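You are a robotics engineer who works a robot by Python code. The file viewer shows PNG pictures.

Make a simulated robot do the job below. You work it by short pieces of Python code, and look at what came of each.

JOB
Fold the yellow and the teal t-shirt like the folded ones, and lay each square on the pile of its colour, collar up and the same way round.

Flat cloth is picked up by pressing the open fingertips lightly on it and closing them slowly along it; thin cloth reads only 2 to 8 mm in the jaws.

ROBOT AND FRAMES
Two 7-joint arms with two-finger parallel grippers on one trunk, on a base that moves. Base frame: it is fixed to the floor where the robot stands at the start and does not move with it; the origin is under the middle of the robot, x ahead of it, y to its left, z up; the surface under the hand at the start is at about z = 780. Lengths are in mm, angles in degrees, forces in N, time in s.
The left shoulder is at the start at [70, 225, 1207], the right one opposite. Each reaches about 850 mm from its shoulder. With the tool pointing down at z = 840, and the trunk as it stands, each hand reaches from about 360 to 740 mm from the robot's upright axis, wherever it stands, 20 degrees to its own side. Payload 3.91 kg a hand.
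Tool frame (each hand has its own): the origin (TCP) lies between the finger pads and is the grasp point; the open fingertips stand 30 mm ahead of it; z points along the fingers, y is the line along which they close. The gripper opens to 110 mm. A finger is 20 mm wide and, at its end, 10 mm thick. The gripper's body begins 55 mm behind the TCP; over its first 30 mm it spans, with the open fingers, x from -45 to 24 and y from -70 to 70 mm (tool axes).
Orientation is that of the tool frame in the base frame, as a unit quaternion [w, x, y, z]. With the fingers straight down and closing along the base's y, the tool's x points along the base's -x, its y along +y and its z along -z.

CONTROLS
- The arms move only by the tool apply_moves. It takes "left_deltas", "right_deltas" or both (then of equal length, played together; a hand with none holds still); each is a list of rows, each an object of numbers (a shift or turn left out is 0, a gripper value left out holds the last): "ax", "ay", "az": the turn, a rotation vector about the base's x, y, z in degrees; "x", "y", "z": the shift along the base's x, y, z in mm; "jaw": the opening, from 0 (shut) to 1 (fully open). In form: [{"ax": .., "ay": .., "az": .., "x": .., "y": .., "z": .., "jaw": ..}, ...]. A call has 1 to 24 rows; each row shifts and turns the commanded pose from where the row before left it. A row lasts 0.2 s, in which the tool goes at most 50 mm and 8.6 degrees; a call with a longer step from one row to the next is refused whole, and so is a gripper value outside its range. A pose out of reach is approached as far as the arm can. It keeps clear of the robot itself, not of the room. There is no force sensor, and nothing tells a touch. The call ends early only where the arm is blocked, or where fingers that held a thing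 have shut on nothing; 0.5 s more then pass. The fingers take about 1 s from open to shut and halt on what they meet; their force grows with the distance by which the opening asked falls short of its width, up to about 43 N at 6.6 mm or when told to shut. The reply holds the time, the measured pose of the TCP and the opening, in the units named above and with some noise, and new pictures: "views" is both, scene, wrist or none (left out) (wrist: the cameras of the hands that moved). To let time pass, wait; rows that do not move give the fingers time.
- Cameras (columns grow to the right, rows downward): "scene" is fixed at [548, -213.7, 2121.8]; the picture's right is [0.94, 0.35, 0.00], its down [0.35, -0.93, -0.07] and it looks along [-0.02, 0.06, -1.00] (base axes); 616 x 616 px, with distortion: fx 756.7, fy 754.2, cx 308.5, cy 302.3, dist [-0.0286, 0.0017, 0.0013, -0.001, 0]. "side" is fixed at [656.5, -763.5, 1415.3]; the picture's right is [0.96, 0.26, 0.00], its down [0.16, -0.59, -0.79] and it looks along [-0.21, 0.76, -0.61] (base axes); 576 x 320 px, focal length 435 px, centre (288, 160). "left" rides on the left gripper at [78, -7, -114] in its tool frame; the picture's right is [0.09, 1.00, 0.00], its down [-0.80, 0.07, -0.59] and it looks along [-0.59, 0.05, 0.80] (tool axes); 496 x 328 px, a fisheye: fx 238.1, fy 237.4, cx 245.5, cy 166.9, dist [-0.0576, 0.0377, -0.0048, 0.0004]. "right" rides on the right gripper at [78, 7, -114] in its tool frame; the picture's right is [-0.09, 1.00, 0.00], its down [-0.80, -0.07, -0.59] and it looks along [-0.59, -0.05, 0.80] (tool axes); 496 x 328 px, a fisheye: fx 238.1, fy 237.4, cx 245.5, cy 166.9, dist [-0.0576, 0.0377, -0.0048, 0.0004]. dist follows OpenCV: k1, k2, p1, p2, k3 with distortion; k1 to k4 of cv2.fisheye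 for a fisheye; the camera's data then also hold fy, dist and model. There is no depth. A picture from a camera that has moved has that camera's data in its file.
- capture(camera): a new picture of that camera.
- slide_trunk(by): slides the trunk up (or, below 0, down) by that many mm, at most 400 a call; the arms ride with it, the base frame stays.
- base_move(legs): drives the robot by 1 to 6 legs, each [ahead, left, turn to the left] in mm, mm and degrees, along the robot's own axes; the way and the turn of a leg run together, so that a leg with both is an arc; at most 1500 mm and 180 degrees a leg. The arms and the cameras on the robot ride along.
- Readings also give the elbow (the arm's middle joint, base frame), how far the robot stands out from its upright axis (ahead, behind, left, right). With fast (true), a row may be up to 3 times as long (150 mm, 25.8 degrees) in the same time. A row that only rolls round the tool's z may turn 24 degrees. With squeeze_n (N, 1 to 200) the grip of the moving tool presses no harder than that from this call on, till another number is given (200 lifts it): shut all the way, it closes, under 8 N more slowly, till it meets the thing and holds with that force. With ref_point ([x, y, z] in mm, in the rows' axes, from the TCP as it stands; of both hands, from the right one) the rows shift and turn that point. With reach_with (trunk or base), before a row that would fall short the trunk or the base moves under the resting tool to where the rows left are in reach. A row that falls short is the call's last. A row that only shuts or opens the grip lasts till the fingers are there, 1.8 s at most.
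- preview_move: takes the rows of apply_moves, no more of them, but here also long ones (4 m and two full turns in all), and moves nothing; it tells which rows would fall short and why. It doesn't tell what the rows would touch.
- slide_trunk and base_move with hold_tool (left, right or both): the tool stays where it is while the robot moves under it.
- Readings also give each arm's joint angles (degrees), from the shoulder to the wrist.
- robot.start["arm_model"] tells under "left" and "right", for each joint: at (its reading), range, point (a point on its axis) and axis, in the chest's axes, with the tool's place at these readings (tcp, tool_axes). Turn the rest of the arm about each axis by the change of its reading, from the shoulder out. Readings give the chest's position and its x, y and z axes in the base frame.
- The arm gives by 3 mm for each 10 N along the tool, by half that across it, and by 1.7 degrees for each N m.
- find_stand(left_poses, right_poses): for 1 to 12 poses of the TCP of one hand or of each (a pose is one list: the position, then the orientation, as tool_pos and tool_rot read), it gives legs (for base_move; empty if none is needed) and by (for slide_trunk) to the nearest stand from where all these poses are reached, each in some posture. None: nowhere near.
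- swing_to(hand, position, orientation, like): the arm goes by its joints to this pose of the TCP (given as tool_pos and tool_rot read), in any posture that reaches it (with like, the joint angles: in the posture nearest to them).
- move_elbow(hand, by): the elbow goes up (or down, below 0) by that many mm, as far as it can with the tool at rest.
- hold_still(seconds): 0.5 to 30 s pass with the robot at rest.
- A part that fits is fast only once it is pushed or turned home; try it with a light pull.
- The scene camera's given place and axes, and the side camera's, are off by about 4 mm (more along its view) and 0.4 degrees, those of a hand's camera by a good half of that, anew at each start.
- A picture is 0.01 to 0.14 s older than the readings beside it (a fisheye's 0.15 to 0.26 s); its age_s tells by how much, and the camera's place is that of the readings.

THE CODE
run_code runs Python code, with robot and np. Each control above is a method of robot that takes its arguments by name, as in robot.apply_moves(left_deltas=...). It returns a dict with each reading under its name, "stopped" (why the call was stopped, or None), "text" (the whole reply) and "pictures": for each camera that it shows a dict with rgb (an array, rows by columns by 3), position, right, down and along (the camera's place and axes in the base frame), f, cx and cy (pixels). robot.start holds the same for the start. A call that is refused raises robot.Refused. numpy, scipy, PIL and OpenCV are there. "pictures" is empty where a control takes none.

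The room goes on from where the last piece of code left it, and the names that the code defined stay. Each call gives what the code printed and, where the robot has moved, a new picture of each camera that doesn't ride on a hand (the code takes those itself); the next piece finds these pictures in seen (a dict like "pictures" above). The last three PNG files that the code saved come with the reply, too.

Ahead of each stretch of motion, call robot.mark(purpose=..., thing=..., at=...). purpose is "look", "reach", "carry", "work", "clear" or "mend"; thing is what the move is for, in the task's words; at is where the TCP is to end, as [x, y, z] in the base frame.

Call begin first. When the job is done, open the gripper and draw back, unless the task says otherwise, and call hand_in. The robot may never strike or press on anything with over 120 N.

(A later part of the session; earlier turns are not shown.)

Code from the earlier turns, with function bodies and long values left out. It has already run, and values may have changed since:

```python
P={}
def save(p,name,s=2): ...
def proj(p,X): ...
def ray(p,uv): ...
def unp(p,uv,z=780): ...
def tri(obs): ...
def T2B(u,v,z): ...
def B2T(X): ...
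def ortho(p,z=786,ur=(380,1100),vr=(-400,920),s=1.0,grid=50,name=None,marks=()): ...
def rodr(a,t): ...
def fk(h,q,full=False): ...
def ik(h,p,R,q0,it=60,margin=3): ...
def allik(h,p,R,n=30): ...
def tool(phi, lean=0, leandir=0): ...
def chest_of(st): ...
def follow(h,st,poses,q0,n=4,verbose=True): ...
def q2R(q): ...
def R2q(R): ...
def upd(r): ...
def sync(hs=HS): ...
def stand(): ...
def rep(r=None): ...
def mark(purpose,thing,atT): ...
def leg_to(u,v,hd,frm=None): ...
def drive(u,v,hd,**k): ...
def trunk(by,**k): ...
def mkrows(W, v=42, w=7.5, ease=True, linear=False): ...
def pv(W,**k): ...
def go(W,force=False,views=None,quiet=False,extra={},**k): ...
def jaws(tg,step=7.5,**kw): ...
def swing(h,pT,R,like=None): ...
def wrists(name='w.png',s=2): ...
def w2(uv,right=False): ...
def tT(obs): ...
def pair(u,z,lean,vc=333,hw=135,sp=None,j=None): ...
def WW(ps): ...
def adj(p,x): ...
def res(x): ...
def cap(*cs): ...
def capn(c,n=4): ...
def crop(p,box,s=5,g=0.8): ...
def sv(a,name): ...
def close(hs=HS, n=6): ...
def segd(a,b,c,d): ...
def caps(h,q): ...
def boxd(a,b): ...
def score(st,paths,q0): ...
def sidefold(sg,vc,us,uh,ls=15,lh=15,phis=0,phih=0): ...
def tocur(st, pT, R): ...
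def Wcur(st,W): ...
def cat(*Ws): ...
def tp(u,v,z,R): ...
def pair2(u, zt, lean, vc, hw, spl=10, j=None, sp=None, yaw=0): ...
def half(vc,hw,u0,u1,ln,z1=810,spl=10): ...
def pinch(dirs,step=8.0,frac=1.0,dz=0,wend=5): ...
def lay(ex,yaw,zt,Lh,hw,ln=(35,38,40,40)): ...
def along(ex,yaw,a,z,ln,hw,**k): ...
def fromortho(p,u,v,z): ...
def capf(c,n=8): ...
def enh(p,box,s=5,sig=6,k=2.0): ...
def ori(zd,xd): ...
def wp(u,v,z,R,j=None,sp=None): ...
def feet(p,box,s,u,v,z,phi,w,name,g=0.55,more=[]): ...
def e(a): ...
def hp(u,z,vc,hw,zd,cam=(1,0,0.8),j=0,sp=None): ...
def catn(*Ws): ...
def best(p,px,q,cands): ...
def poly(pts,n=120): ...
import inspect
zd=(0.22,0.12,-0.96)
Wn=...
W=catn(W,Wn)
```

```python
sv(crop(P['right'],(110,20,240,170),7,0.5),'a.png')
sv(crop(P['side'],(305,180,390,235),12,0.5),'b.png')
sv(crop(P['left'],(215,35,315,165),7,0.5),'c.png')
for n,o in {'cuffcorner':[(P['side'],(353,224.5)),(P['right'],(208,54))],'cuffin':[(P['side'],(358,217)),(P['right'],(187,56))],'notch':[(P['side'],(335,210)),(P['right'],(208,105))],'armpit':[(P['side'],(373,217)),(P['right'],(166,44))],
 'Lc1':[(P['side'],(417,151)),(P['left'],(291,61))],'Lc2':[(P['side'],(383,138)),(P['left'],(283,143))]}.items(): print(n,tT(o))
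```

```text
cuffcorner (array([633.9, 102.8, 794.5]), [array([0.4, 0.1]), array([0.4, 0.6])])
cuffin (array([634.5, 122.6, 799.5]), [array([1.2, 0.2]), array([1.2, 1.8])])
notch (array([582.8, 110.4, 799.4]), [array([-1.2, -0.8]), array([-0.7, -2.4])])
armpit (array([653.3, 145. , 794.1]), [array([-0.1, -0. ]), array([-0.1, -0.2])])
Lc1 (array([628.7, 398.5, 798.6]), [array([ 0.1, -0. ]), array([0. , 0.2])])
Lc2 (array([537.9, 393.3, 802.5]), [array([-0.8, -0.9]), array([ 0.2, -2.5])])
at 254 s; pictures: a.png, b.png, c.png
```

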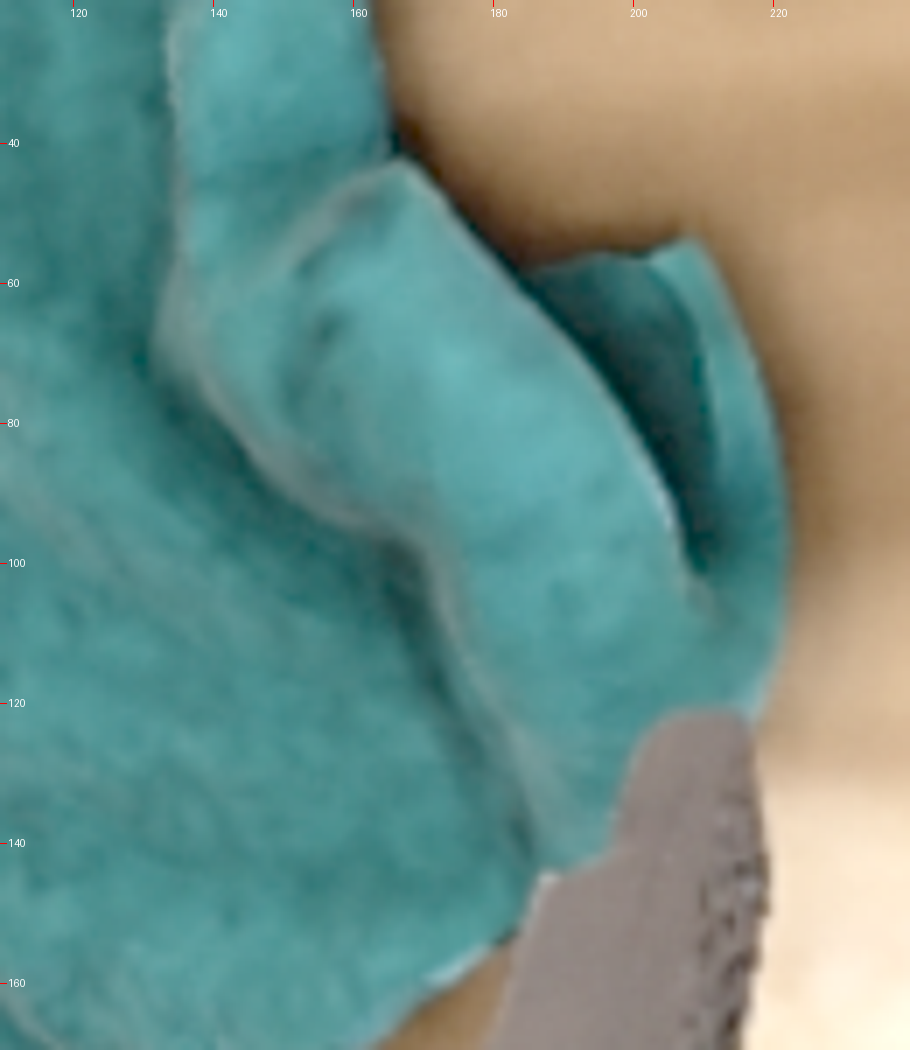

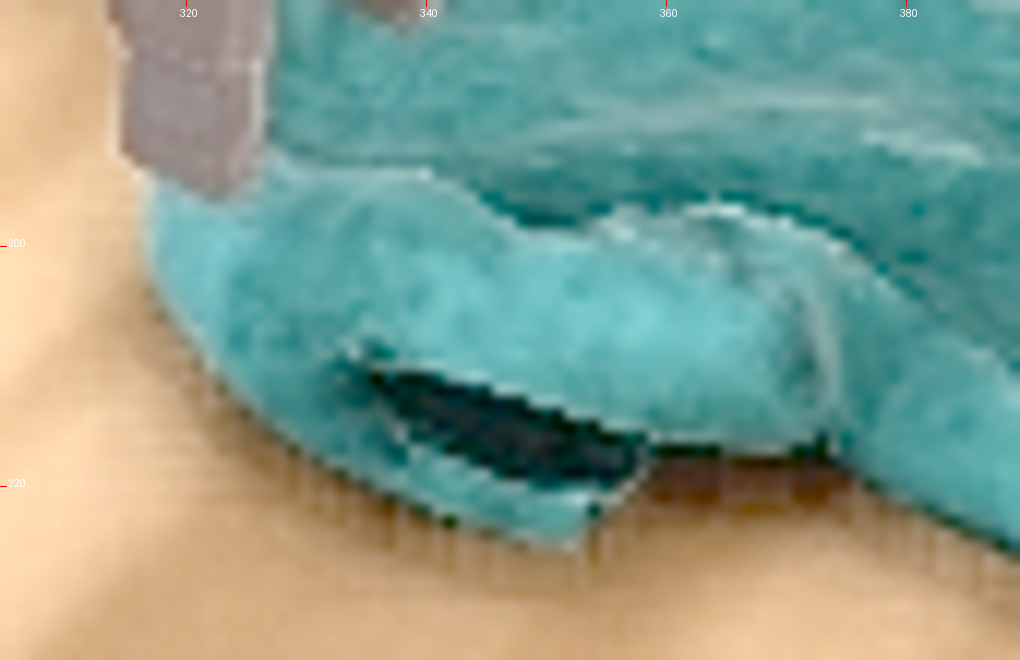

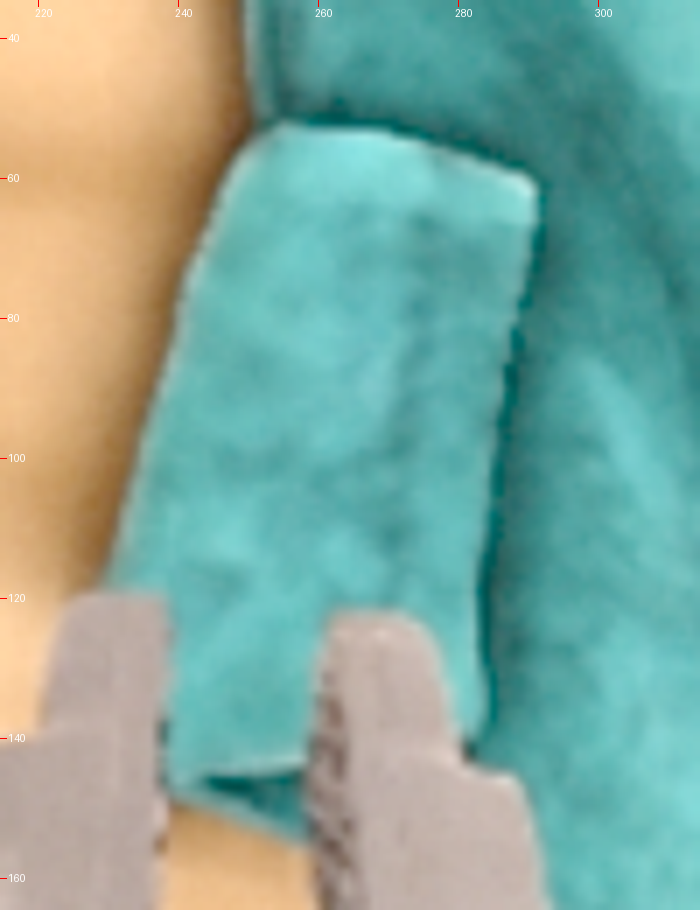

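```python
Rr=tool(355,3,85); Rl=tool(5,0)
g=np.array([619,101.])
W={'right':[wp(g[0]-2,g[1]-3,835,Rr,30,30)],'left':[wp(583,384,835,Rl,8,30)]}
mark('reach','sleeves of the teal t-shirt',(g[0],g[1],812))
go(W)
P['right']=capf('right',4) or P['right']
feet(P['right'],(150,50,330,200),6,g[0],g[1],785,355,30,'a.png')
```

```text
4 rows
left at [582.8 383.4 864.8] err [-0.2 -0.6 -0.2] w 7.8 q [ 101   30 -118  115  -65   -1   -2]
right at [617.   95.8 864.8] err [ 0.1 -0.6 -0.2] w 30.0 q [ 102   46 -120  113  -64    0  -20]
stand (np.float64(195.3), np.float64(277.9), np.float64(0.4), 0.8) t 255.7
at 256 s; pictures: scene, side, a.png
```

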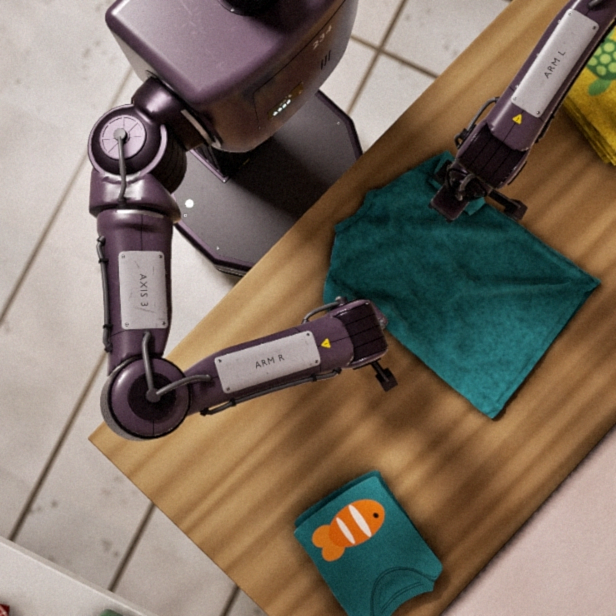

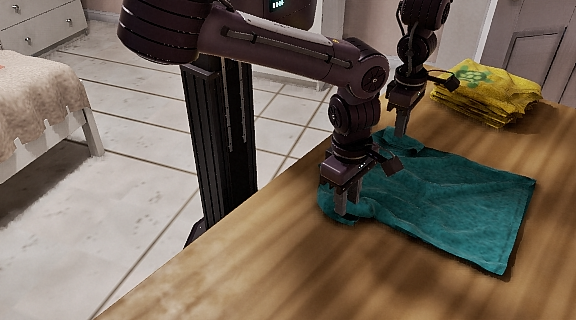

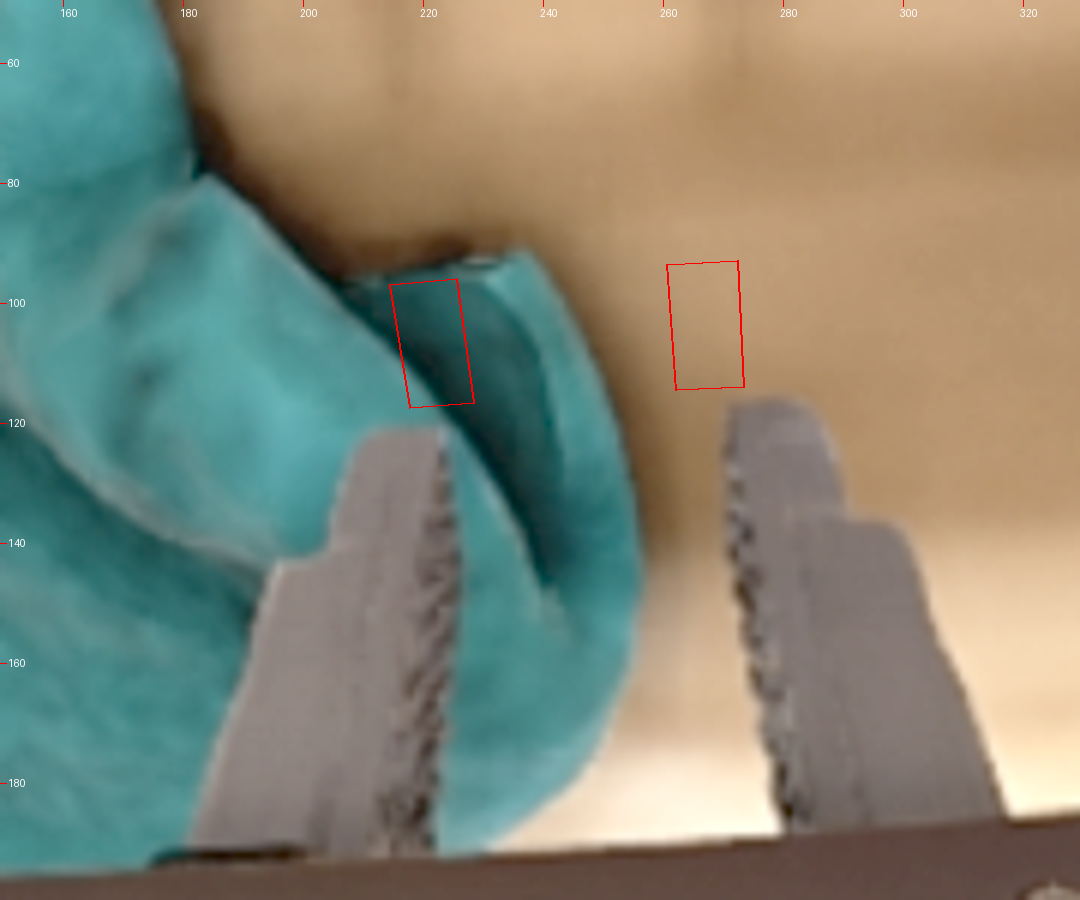

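```python
Rr=tool(5,3.5,95); g=np.array([620,103.5])
W={'right':[wp(g[0],g[1],800,Rr,30,20),wp(g[0],g[1],780,Rr,30,10)],'left':[wp(583,382,800,Rl,8,20),wp(583,382,786.5,Rl,8,10)]}
go(W)
pinch({'right':tuple(e(95))})
for c_ in ['left','right']: P[c_]=capf(c_,3) or P[c_]
wrists()
```

```text
5 rows
left at [582.6 382.2 816.9] err [-0.4  0.2  0.4] w 7.8 q [  96   27 -122  111  -60   -5   -5]
right at [620.3 101.1 811.5] err [ 0.1 -0.5  1.6] w 30.0 q [  95   42 -123  107  -58   -2  -33]
stand (np.float64(195.3), np.float64(277.9), np.float64(0.4), 0.4) t 257.1
left at [582.5 382.  816.9] err [-0.5  0.   0.4] w 7.8 q [  96   27 -122  111  -60   -5   -5]
right at [619.5 112.1 812.2] err [ 0.4 -2.   2.3] w 2.3 q [  95   41 -122  107  -58   -3  -31]
stand (np.float64(195.3), np.float64(277.9), np.float64(0.4), 0.3) t 258.1
at 258 s; pictures: scene, side, w.png
```

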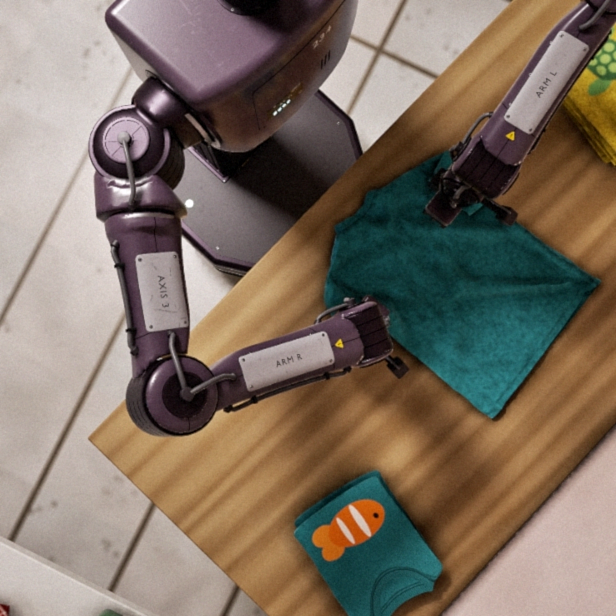

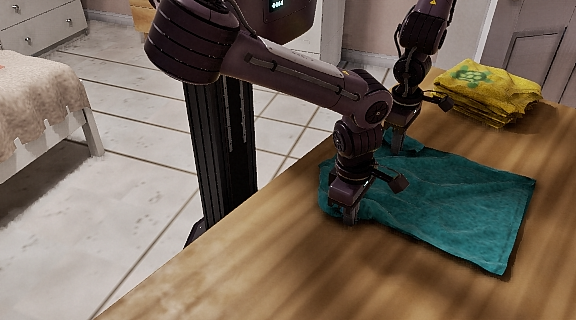

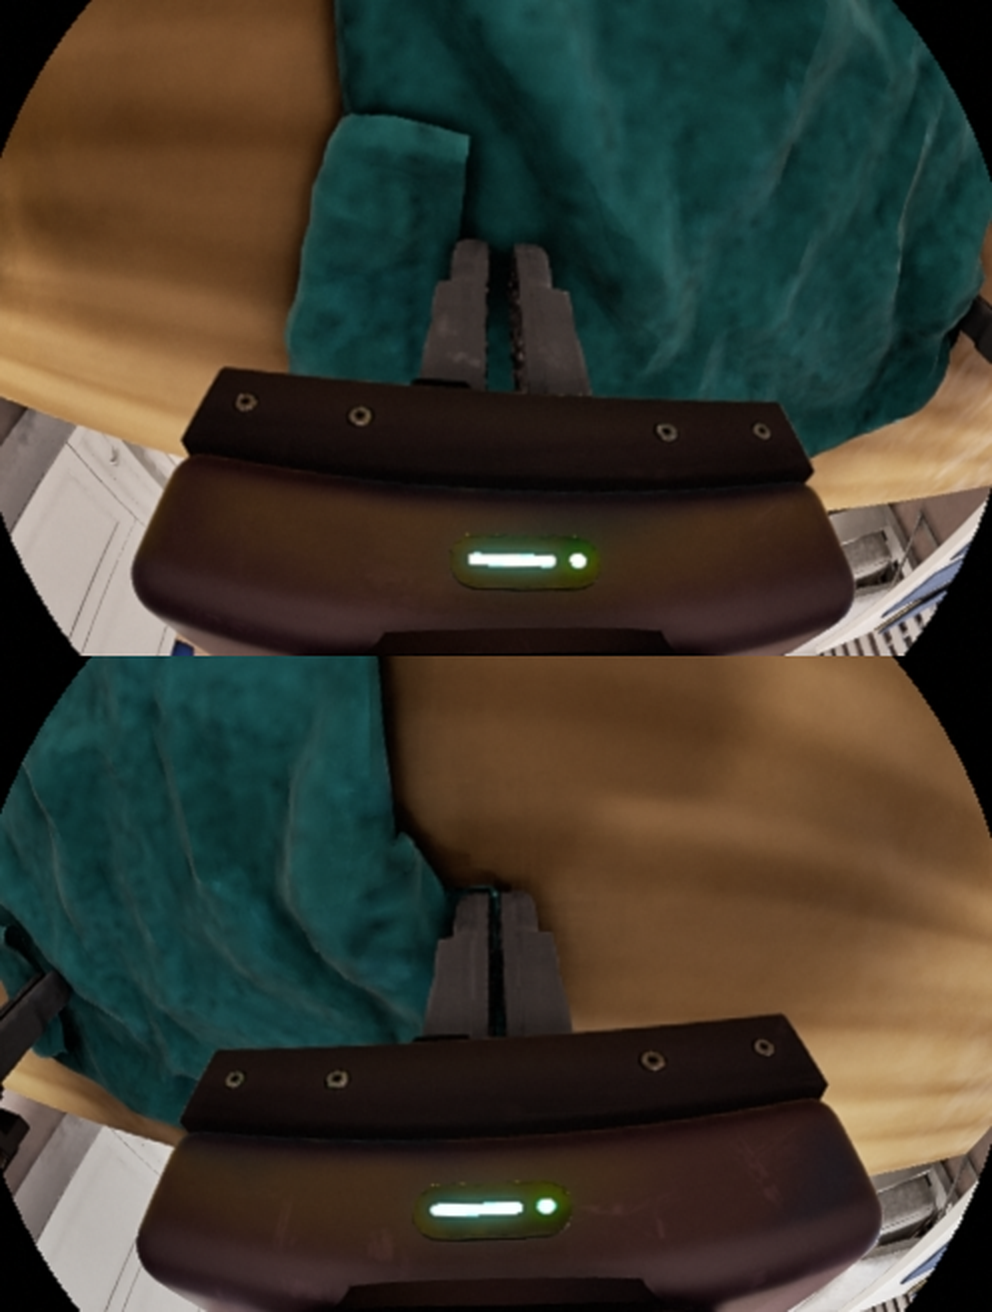

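```python
Rr2=tool(5,10,95)
W={'right':[wp(618,104,812,Rr,0,14),wp(612,84,838,Rr2,0,14),wp(612,76,842,Rr2,0,14)],'left':[wp(577,435,786.5,Rl,8,18),wp(568,500,786.5,Rl,8,20),wp(563,540,800,Rl,8,20)]}
print(pv(W))
mark('work','sleeves of the teal t-shirt',(563,540,830))
go(W)
for c_ in ['scene','side','left','right']: P[c_]=capf(c_,3) or P[c_]
ortho(P['scene'],786,(400,940),(20,560),2,50,'a.png')
sv(crop(P['side'],(280,100,450,260),6,0.55),'b.png')
wrists()
```

```text
(13, 'every row is in reach')
13 rows
left at [562.4 540.3 830.1] err [-0.6  0.3  0.1] w 7.8 q [  98   61 -124  120  -64   -9  -30]
right at [612.5  70.6 871.5] err [ 0.1 -0.2 -0. ] w 2.3 q [ 103   55 -122  114  -61    5  -38]
stand (np.float64(195.3), np.float64(277.9), np.float64(0.4), 2.0) t 261.3
at 262 s; pictures: scene, side, a.png, b.png, w.png
```

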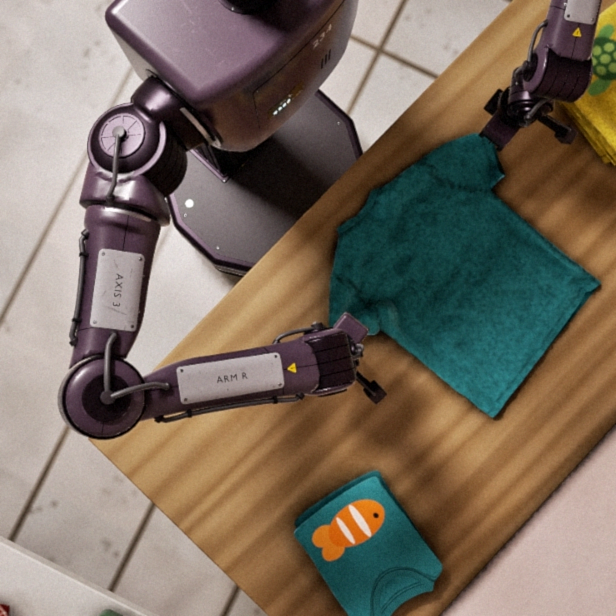

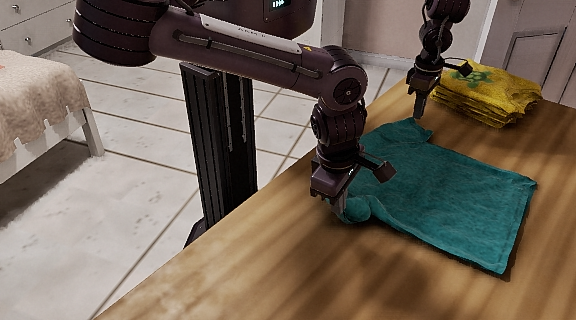

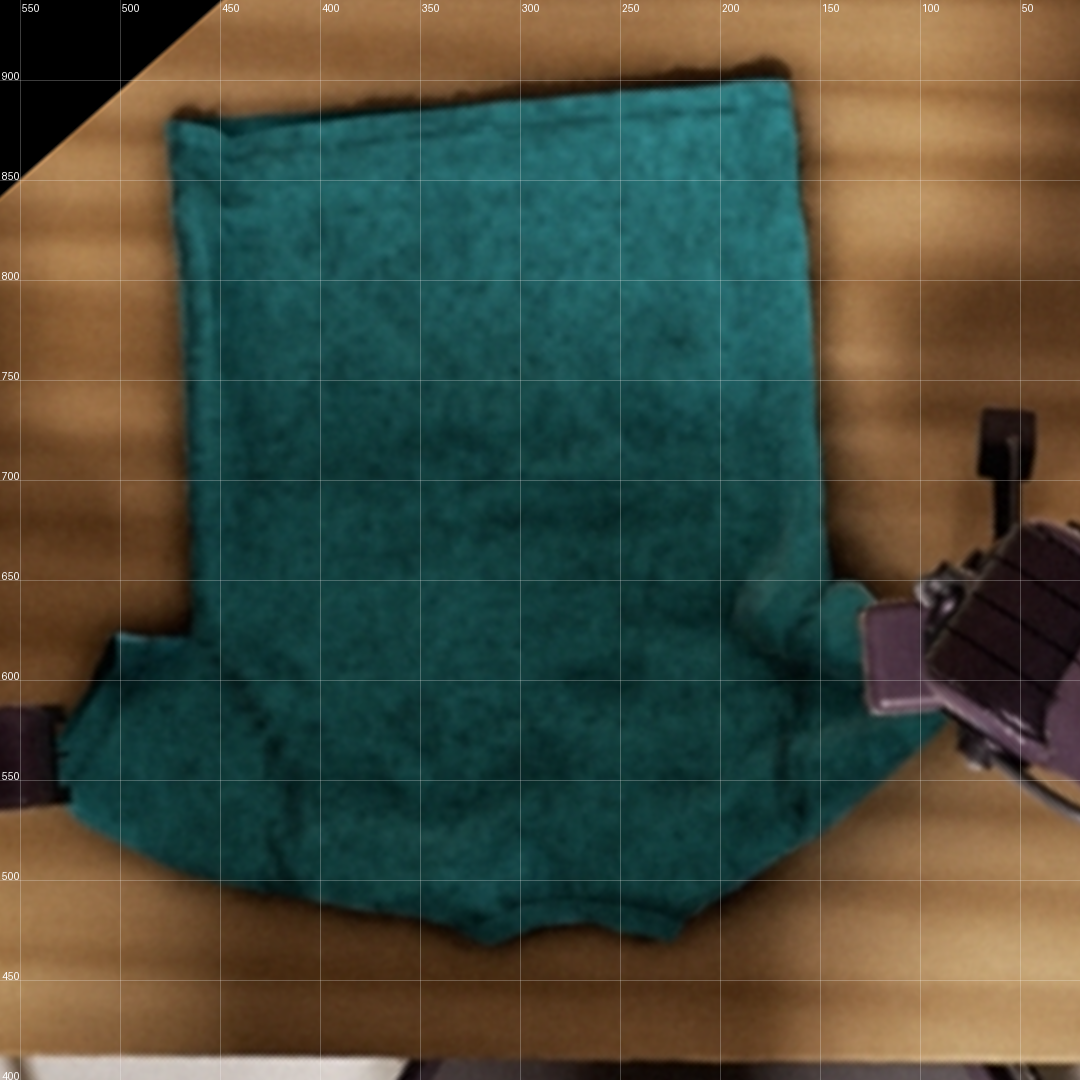

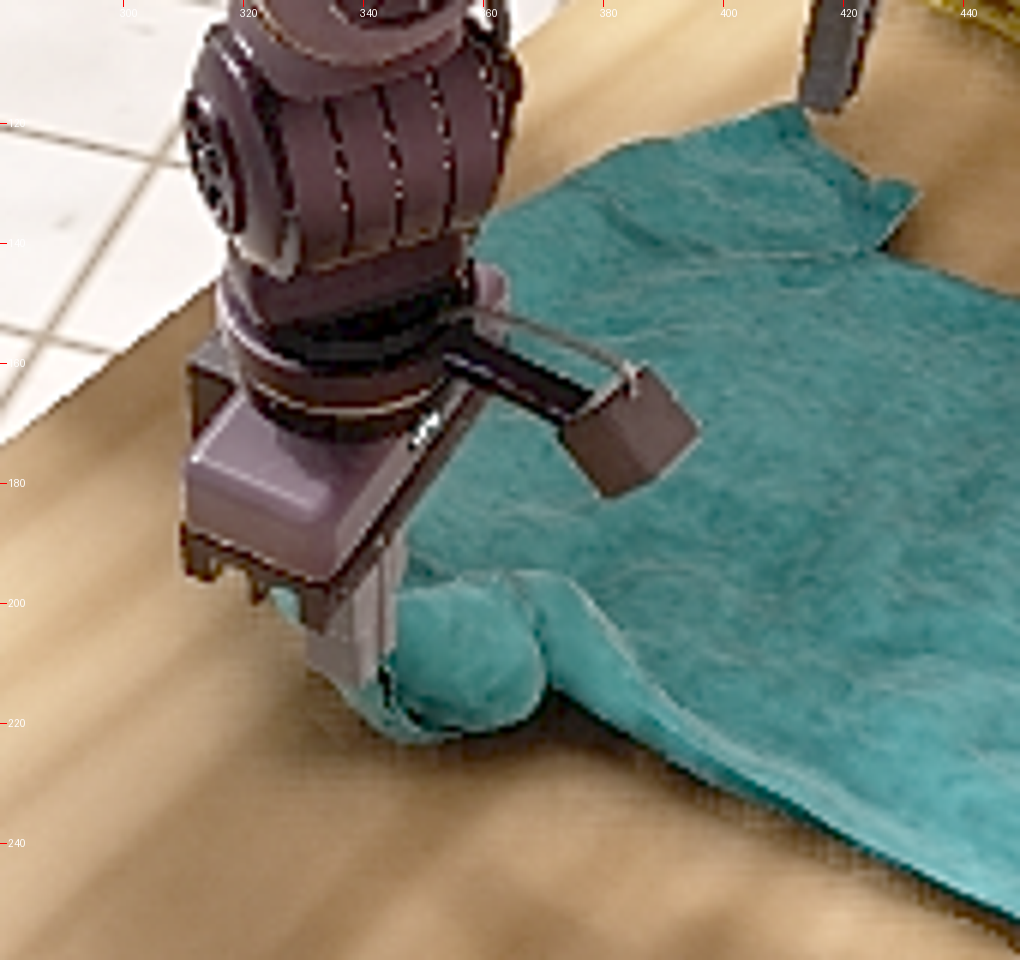

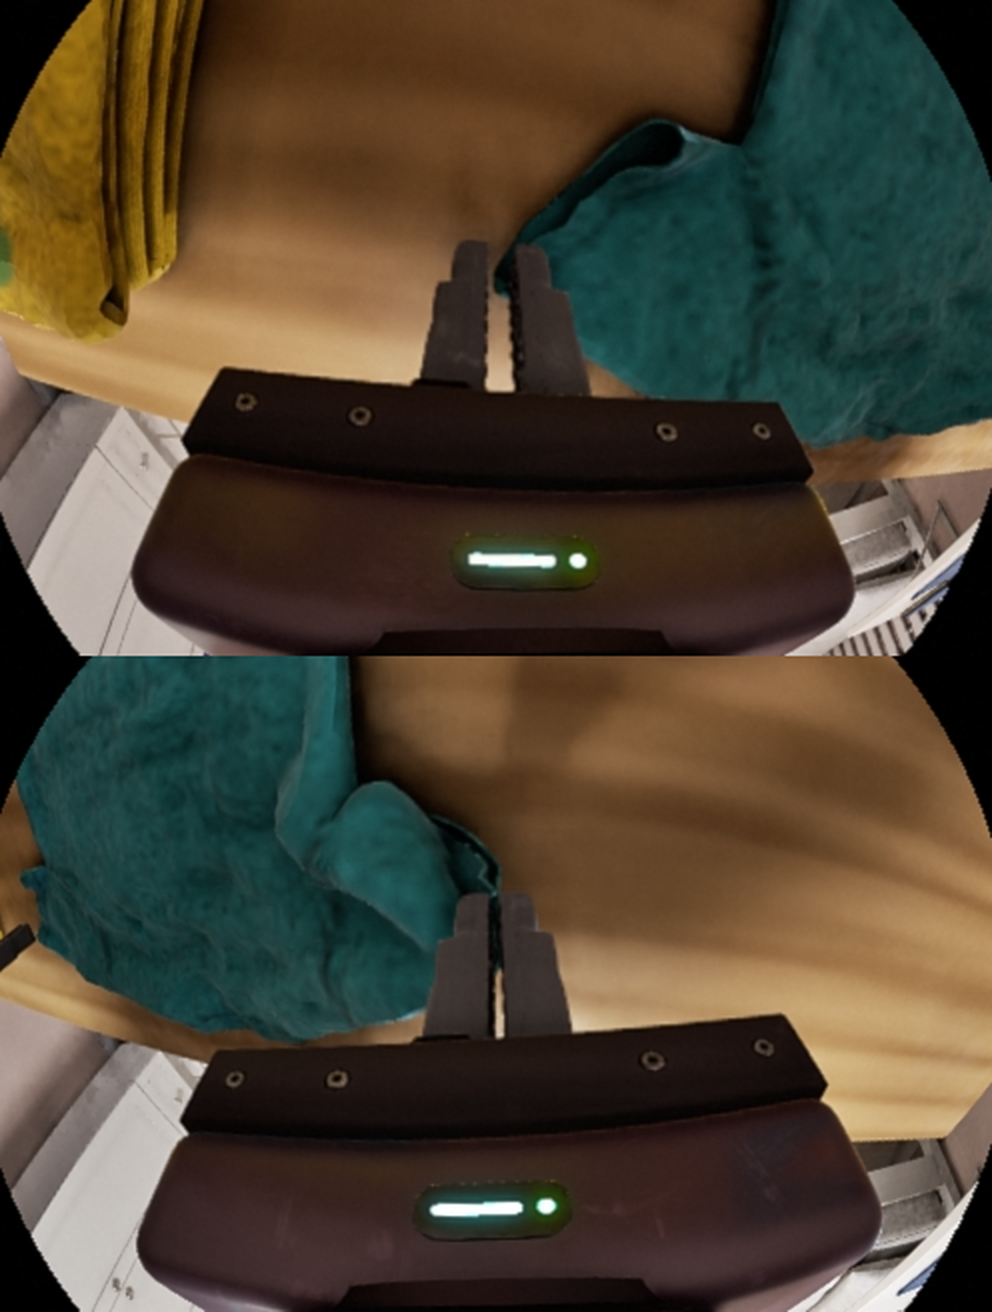

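```python
Rr2=tool(350,10,80); Rr3=tool(340,6,70)
W={'right':[wp(585,70,838,Rr2,0,16),wp(560,64,818,Rr3,0,16),wp(556,60,788,Rr3,0,12)],'left':[wp(570,535,830,Rl,8,16),wp(590,520,870,Rl,8,16),wp(620,500,900,Rl,8,16)]}
print(pv(W))
mark('work','sleeves of the teal t-shirt',(556,60,818))
go(W)
for c_ in ['scene','side','left','right']: P[c_]=capf(c_,3) or P[c_]
ortho(P['scene'],786,(400,940),(20,560),2,50,'a.png')
sv(crop(P['side'],(280,100,450,260),6,0.55),'b.png')
wrists()
```

```text
(10, 'every row is in reach')
10 rows
left at [619.8 500.3 930.5] err [-0.2  0.3  0.5] w 7.8 q [ 112   50 -120  116  -73    7  -22]
right at [554.3  56.6 818. ] err [-0.6 -0.4  0.2] w 2.3 q [  93   61 -121  122  -58  -12  -14]
stand (np.float64(195.3), np.float64(277.9), np.float64(0.4), 2.0) t 264.1
at 264 s; pictures: scene, side, a.png, b.png, w.png
```

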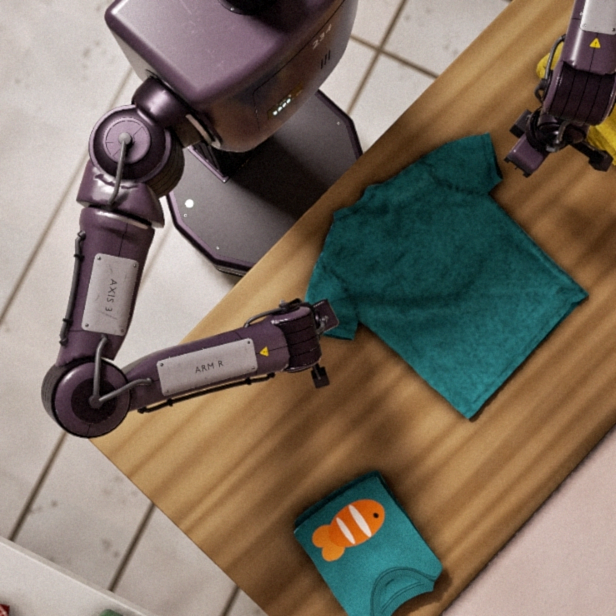

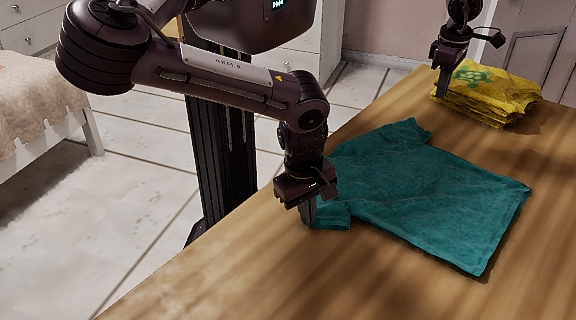

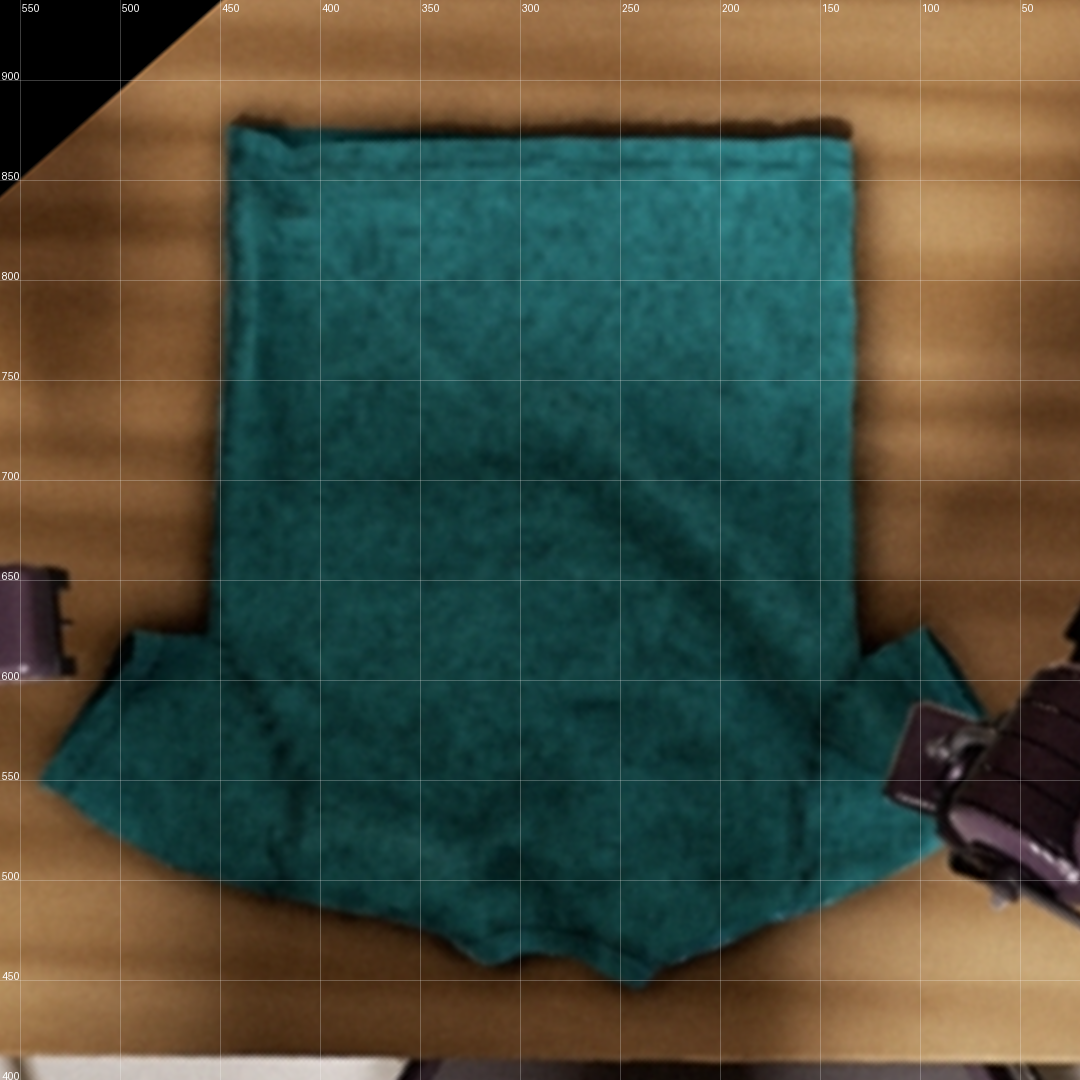

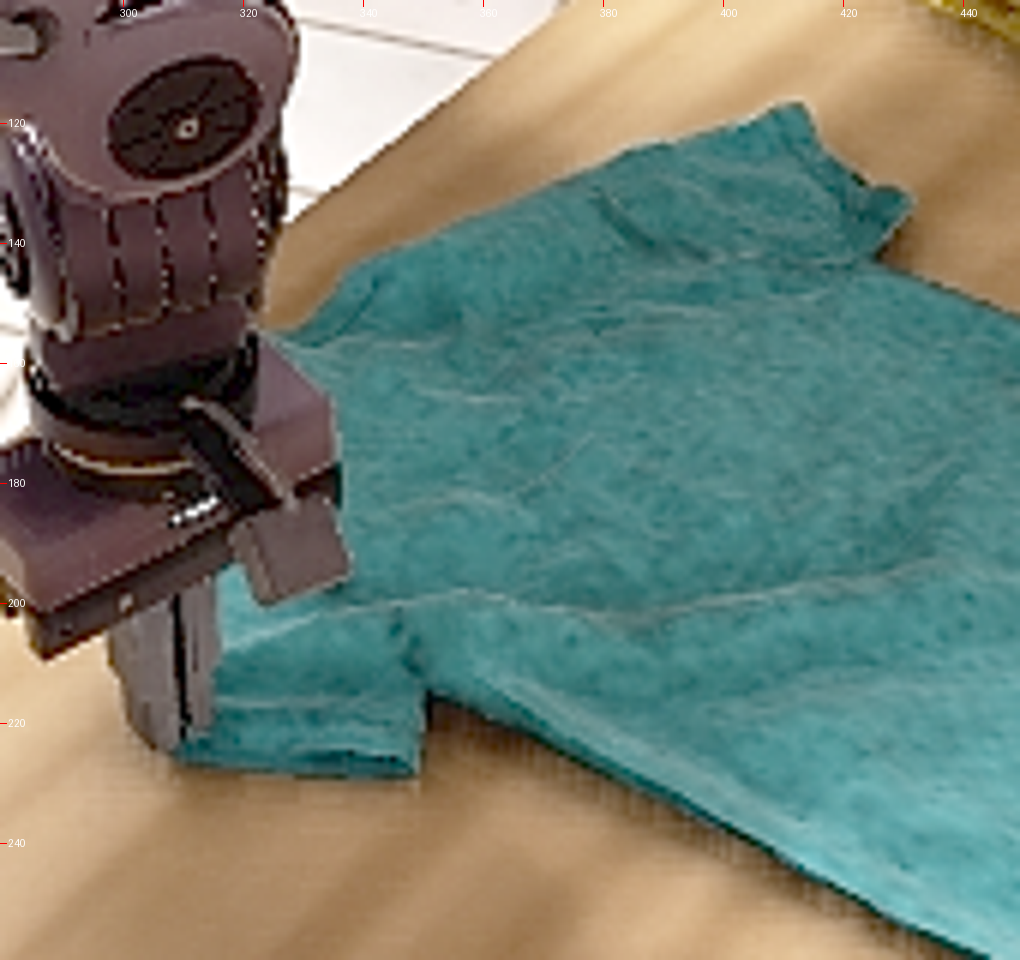

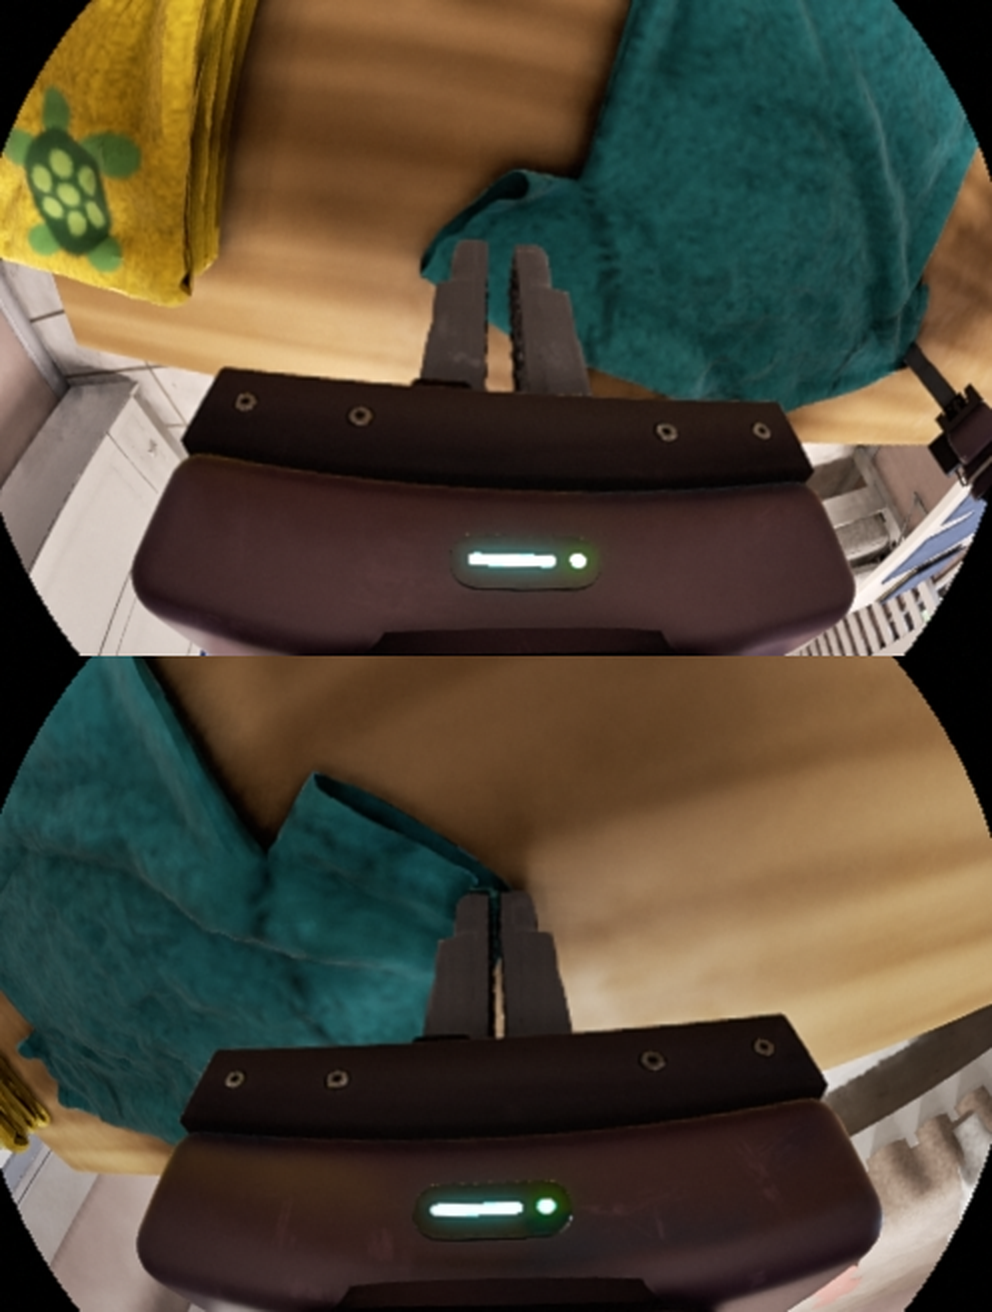

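```python
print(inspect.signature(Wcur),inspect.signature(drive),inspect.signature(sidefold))
import dis
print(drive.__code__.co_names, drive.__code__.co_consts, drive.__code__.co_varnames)
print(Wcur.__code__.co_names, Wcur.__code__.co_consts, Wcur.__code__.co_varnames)
w=sidefold(-1,290,556,860,230,123,0,0)
print(type(w)); print(w if not isinstance(w,dict) else {h:[(np.round(x[0]),) for x in w[h]] for h in w})
```

```text
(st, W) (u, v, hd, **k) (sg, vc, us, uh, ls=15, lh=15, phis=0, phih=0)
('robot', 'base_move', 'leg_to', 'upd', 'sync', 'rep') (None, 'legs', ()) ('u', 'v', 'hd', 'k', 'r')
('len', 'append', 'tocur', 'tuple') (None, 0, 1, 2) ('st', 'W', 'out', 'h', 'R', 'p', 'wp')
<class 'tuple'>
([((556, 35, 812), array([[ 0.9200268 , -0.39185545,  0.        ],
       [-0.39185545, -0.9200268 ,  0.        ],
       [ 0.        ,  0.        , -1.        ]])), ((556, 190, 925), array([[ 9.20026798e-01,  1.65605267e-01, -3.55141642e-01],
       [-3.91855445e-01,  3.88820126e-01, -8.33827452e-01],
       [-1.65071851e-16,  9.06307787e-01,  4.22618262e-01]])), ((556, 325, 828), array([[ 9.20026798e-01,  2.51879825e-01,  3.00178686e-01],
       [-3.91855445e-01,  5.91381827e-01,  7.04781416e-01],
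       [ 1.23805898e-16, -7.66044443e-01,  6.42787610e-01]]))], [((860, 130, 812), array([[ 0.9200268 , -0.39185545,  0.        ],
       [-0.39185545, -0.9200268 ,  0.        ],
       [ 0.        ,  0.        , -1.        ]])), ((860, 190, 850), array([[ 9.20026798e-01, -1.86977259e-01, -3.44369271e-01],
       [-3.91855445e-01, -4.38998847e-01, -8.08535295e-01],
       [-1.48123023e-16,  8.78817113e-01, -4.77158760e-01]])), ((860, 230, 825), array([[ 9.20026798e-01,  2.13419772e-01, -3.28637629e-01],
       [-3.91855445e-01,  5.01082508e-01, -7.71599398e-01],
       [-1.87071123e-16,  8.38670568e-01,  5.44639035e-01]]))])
at 264 s; pictures: none, as the robot has not moved
```

```python
def foldW(sg,hs,hh,s0,s1,h0,h1,Rs,Rh,zs=787,zh=787,pre=True):
    # s0,s1: sleeve pinch start/end (u,v); h0,h1: hem pinch start/end; Rs,Rh: lists of 3 orientations (start, top, end)
    W={hs:[],hh:[]}
    from scipy.spatial.transform import Rotation as Ro, Slerp
    for h,a,b,Rl_,ze in ((hs,s0,s1,Rs,zs),(hh,h0,h1,Rh,zh)):
        a=np.array(a,float); b=np.array(b,float); r=np.linalg.norm(b-a)/2
        sl=Slerp([0,0.5,1],Ro.from_matrix(np.array(Rl_)))
        for th in ([0] if pre else [])+[25,55,90,125,155,180]:
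            t=np.radians(th); f=(1-np.cos(t))/2; p=a+(b-a)*f
            z=783+(ze-783)*f+0.88*r*np.sin(t); R=sl(th/180).as_matrix()
            W[h].append((tp(p[0],p[1],z,R),R,0,30))
    return W
Rs=[tool(340,6,70),tool(350,5,90),tool(0,8,100)]; Rh=[tool(0,4,60)]*3
Wf=foldW(-1,'right','left',(556,60),(556,342),(858,167),(858,240),Rs,Rh,zs=790)
Wf['left'][0]=(tp(858,150,781,Rh[0]),Rh[0],0,30)
for st in [(279,365,-39),(270,340,-30),(260,330,-25),(250,300,-25),(250,300,-20),(270,280,-20),(279,260,-15),(240,340,-30),(230,320,-30)]:
    print(st,pv(Wcur(st,Wf)))
```

```text
Traceback (most recent call last):
  File "code107", line 17, in <module>
    print(st,pv(Wcur(st,Wf)))
                ~~~~^^^^^^^
  File "code36", line 12, in Wcur
    out[h].append(tocur(st,p,R)+tuple(wp[2:]))
                  ~~~~~^^^^^^^^
  File "code36", line 4, in tocur
    c1,R1=chest_of(st); c0,R0_=chest_of(stand()); M=R0_@R1.T
          ~~~~~~~~^^^^
  File "code6", line 10, in chest_of
    u,v,hd,dz=st; a=TH+np.radians(hd); Rc=rodr(Z,a); return T2B(u,v,1206.6+dz)+Rc@np.array([4,0,0.]),Rc
    ^^^^^^^^^
ValueError: not enough values to unpack (expected 4, got 3)
at 264 s; pictures: none, as the robot has not moved
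```

```python
def short(r): 
    return r[1][:260].replace('(1 is at the shoulder)','') if isinstance(r,tuple) else r
for st in [(279,365,-39),(270,340,-30),(260,330,-25),(250,300,-25),(250,300,-20),(270,280,-20),(279,260,-15),(240,340,-30),(230,320,-30)]:
    try: print(st,short(pv(Wcur(st+(2,),Wf))))
    except Exception as ex: print(st,ex)
```

```text
(279, 365, -39) every row is in reach
(270, 340, -30) every row is in reach
(260, 330, -25) every row is in reach
(250, 300, -25) every row is in reach
(250, 300, -20) every row is in reach
(270, 280, -20) every row is in reach
(279, 260, -15) every row is in reach
(240, 340, -30) every row is in reach
(230, 320, -30) every row is in reach
at 264 s; pictures: scene, side
```

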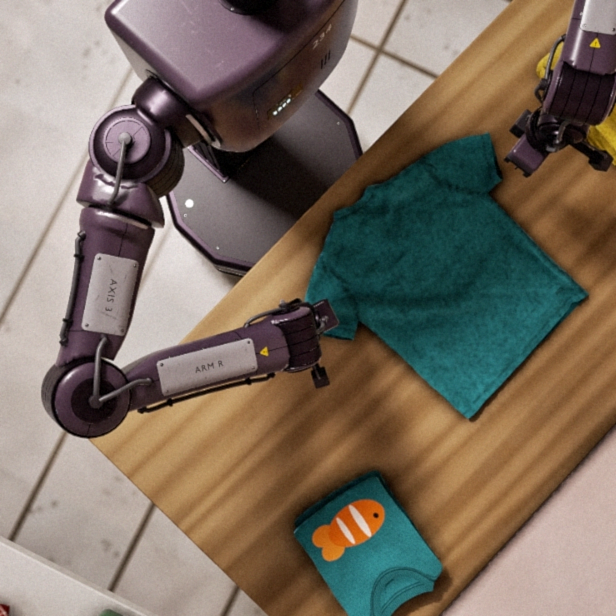

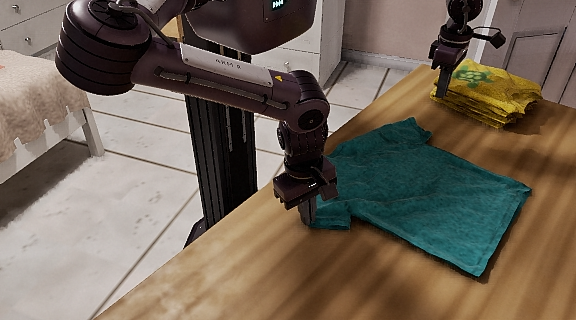

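```python
Rs2=[tool(20,4,290),tool(10,5,270),tool(0,8,260)]; Rh2=[tool(0,4,300)]*3
Wg=foldW(1,'left','right',(556,510),(556,236),(860,412),(860,338),Rs2,Rh2,zs=792,zh=790)
Wg['right'][0]=(tp(860,430,781,Rh2[0]),Rh2[0],0,30)
Wg={'left':[wp(560,500,900,Rs2[0],0,40)]+Wg['left'],'right':[wp(800,300,900,Rh2[0],0,40)]+Wg['right']}
for st in [(279,288,0),(265,288,0),(250,288,0),(279,270,-8),(265,270,-10)]:
    print(st,'R:',short(pv(Wcur(st+(2,),Wf))))
for st in [(279,288,0),(265,288,0),(250,288,0),(279,300,8),(265,305,10),(265,305,15)]:
    print(st,'L:',short(pv(Wcur(st+(2,),Wg))))
```

```text
(279, 288, 0) R: left hand would fall short: row 8, 9, 10, 11, 12, 13, 14, 15, 16, 17, 18, 19, 20, 21, 22, 23, 24 (row 8: the arm would meet the robot's body; short by 28.0 mm and 1.0 degrees; another posture of the arm reaches the last pose; with reach_with the robot looks fo
(265, 288, 0) R: left hand would fall short: row 8, 9, 10, 11, 12, 13, 14, 15, 16, 17, 18, 19, 20, 21, 22, 23, 24 (row 8: joint 2 at its end ; short by 34.0 mm and 1.0 degrees; another posture of the arm reaches the last pose; with reach_with the robot lo
(250, 288, 0) R: left hand would fall short: row 7, 8, 9, 10, 11, 12, 13, 14, 15, 16, 17, 18, 19, 20, 21, 22, 23, 24 (row 7: the arm can't take that pose from this posture; short by 8.0 mm and 0.0 degrees; another posture of the arm reaches the last pose; with reach_with the r
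(279, 270, -8) R: left hand would fall short: row 10, 11 (row 10: the arm would meet the robot's body; short by 5.0 mm and 0.0 degrees; another posture of the arm reaches the last pose; with reach_with the robot looks for a place from which the rows are in reach)
(265, 270, -10) R: left hand would fall short: row 10, 11 (row 10: the arm would meet the robot's body; short by 6.0 mm and 1.0 degrees; another posture of the arm reaches the last pose; with reach_with the robot looks for a place from which the rows are in reach)
(279, 288, 0) L: left hand would fall short: row 7, 8 (row 7: joint 4, 5 at its end ; short by 11.0 mm and 4.0 degrees; another posture of the arm reaches the last pose; with reach_with the robot looks for a place from which the rows are in reach)
right h
(265, 288, 0) L: right hand would fall short: row 10, 11, 12, 13, 14, 15, 16, 17, 18, 19, 20, 21, 22, 23, 24 (row 10: the arm would meet the robot's body; short by 29.0 mm and 0.0 degrees; another posture of the arm reaches the last pose; with reach_with the robot looks for a 
(250, 288, 0) L: right hand would fall short: row 10, 11, 12, 13, 14, 15, 16, 17, 18, 19, 20, 21, 22, 23, 24 (row 10: the arm would meet the robot's body; short by 58.0 mm and 0.0 degrees; the last pose is in reach with the trunk moved by -50.0 mm; with reach_with the robot lo
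(279, 300, 8) L: right hand would fall short: row 10, 11, 12 (row 10: the arm would meet the robot's body; short by 4.0 mm and 0.0 degrees; another posture of the arm reaches the last pose; with reach_with the robot looks for a place from which the rows are in reach)
(265, 305, 10) L: right hand would fall short: row 11, 12 (row 11: the arm would meet the robot's body; short by 15.0 mm and 0.0 degrees; another posture of the arm reaches the last pose; with reach_with the robot looks for a place from which the rows are in reach)
(265, 305, 15) L: every row is in reach
at 264 s; pictures: scene, side
```

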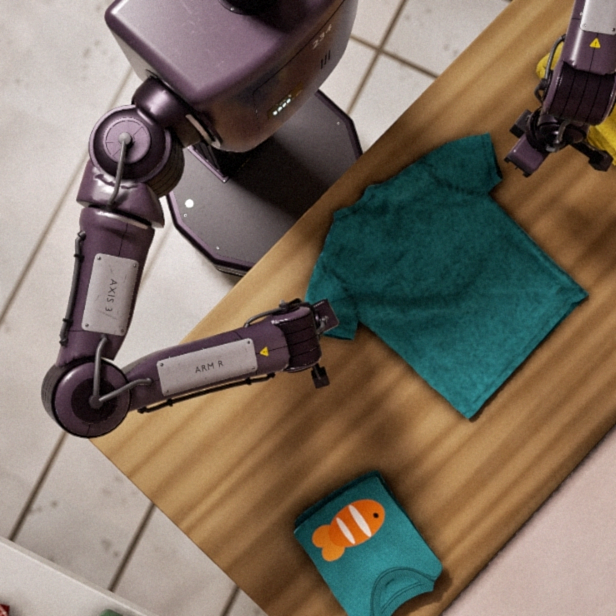

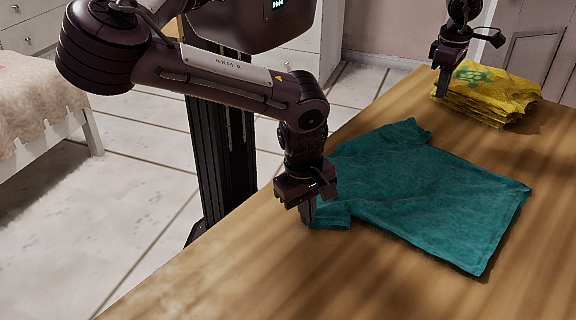

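```python
print(short(pv(Wcur((262,288,-21,2),Wf))))
mark('work','right side of the teal t-shirt',(556,60,818))
drive(262,288,-21,hold_tool='right')
Rh=tool(0,3.5,80)
g=np.array([857,149.])
W={'left':[wp(820,230,880,Rh,38,40),wp(g[0],g[1],832,Rh,38,30)]}
print(pv(W))
mark('reach','right hem corner of the teal t-shirt',(g[0],g[1],812))
go(W)
for c_ in ['scene','left']: P[c_]=capf(c_,3) or P[c_]
feet(P['left'],(150,50,350,200),6,g[0],g[1],783,0,38,'a.png')
ortho(P['scene'],786,(400,940),(20,560),2,50,'b.png')
```

```text
every row is in reach
left at [737.3 339.5 930.2] err [0. 0. 0.] w 7.8 q [ 112   50 -120  116  -73    7  -22]
right at [555.3  56.3 817.9] err [0. 0. 0.] w 2.3 q [  90   38 -117  118  -59  -11  -16]
stand (np.float64(262.6), np.float64(292.7), np.float64(-21.3), 2.7) t 267.6
(8, 'every row is in reach')
8 rows
left at [856.6 145.9 861.8] err [-0.1 -1.3 -0.1] w 37.8 q [  94    1 -123   48  -70   22  -19]
right at [555.2  55.7 817.7] err [-0.2 -0.6 -0.2] w 2.3 q [  90   38 -117  118  -60  -11  -15]
stand (np.float64(262.5), np.float64(292.7), np.float64(-21.3), 2.1) t 269.8
at 270 s; pictures: scene, side, a.png, b.png
```

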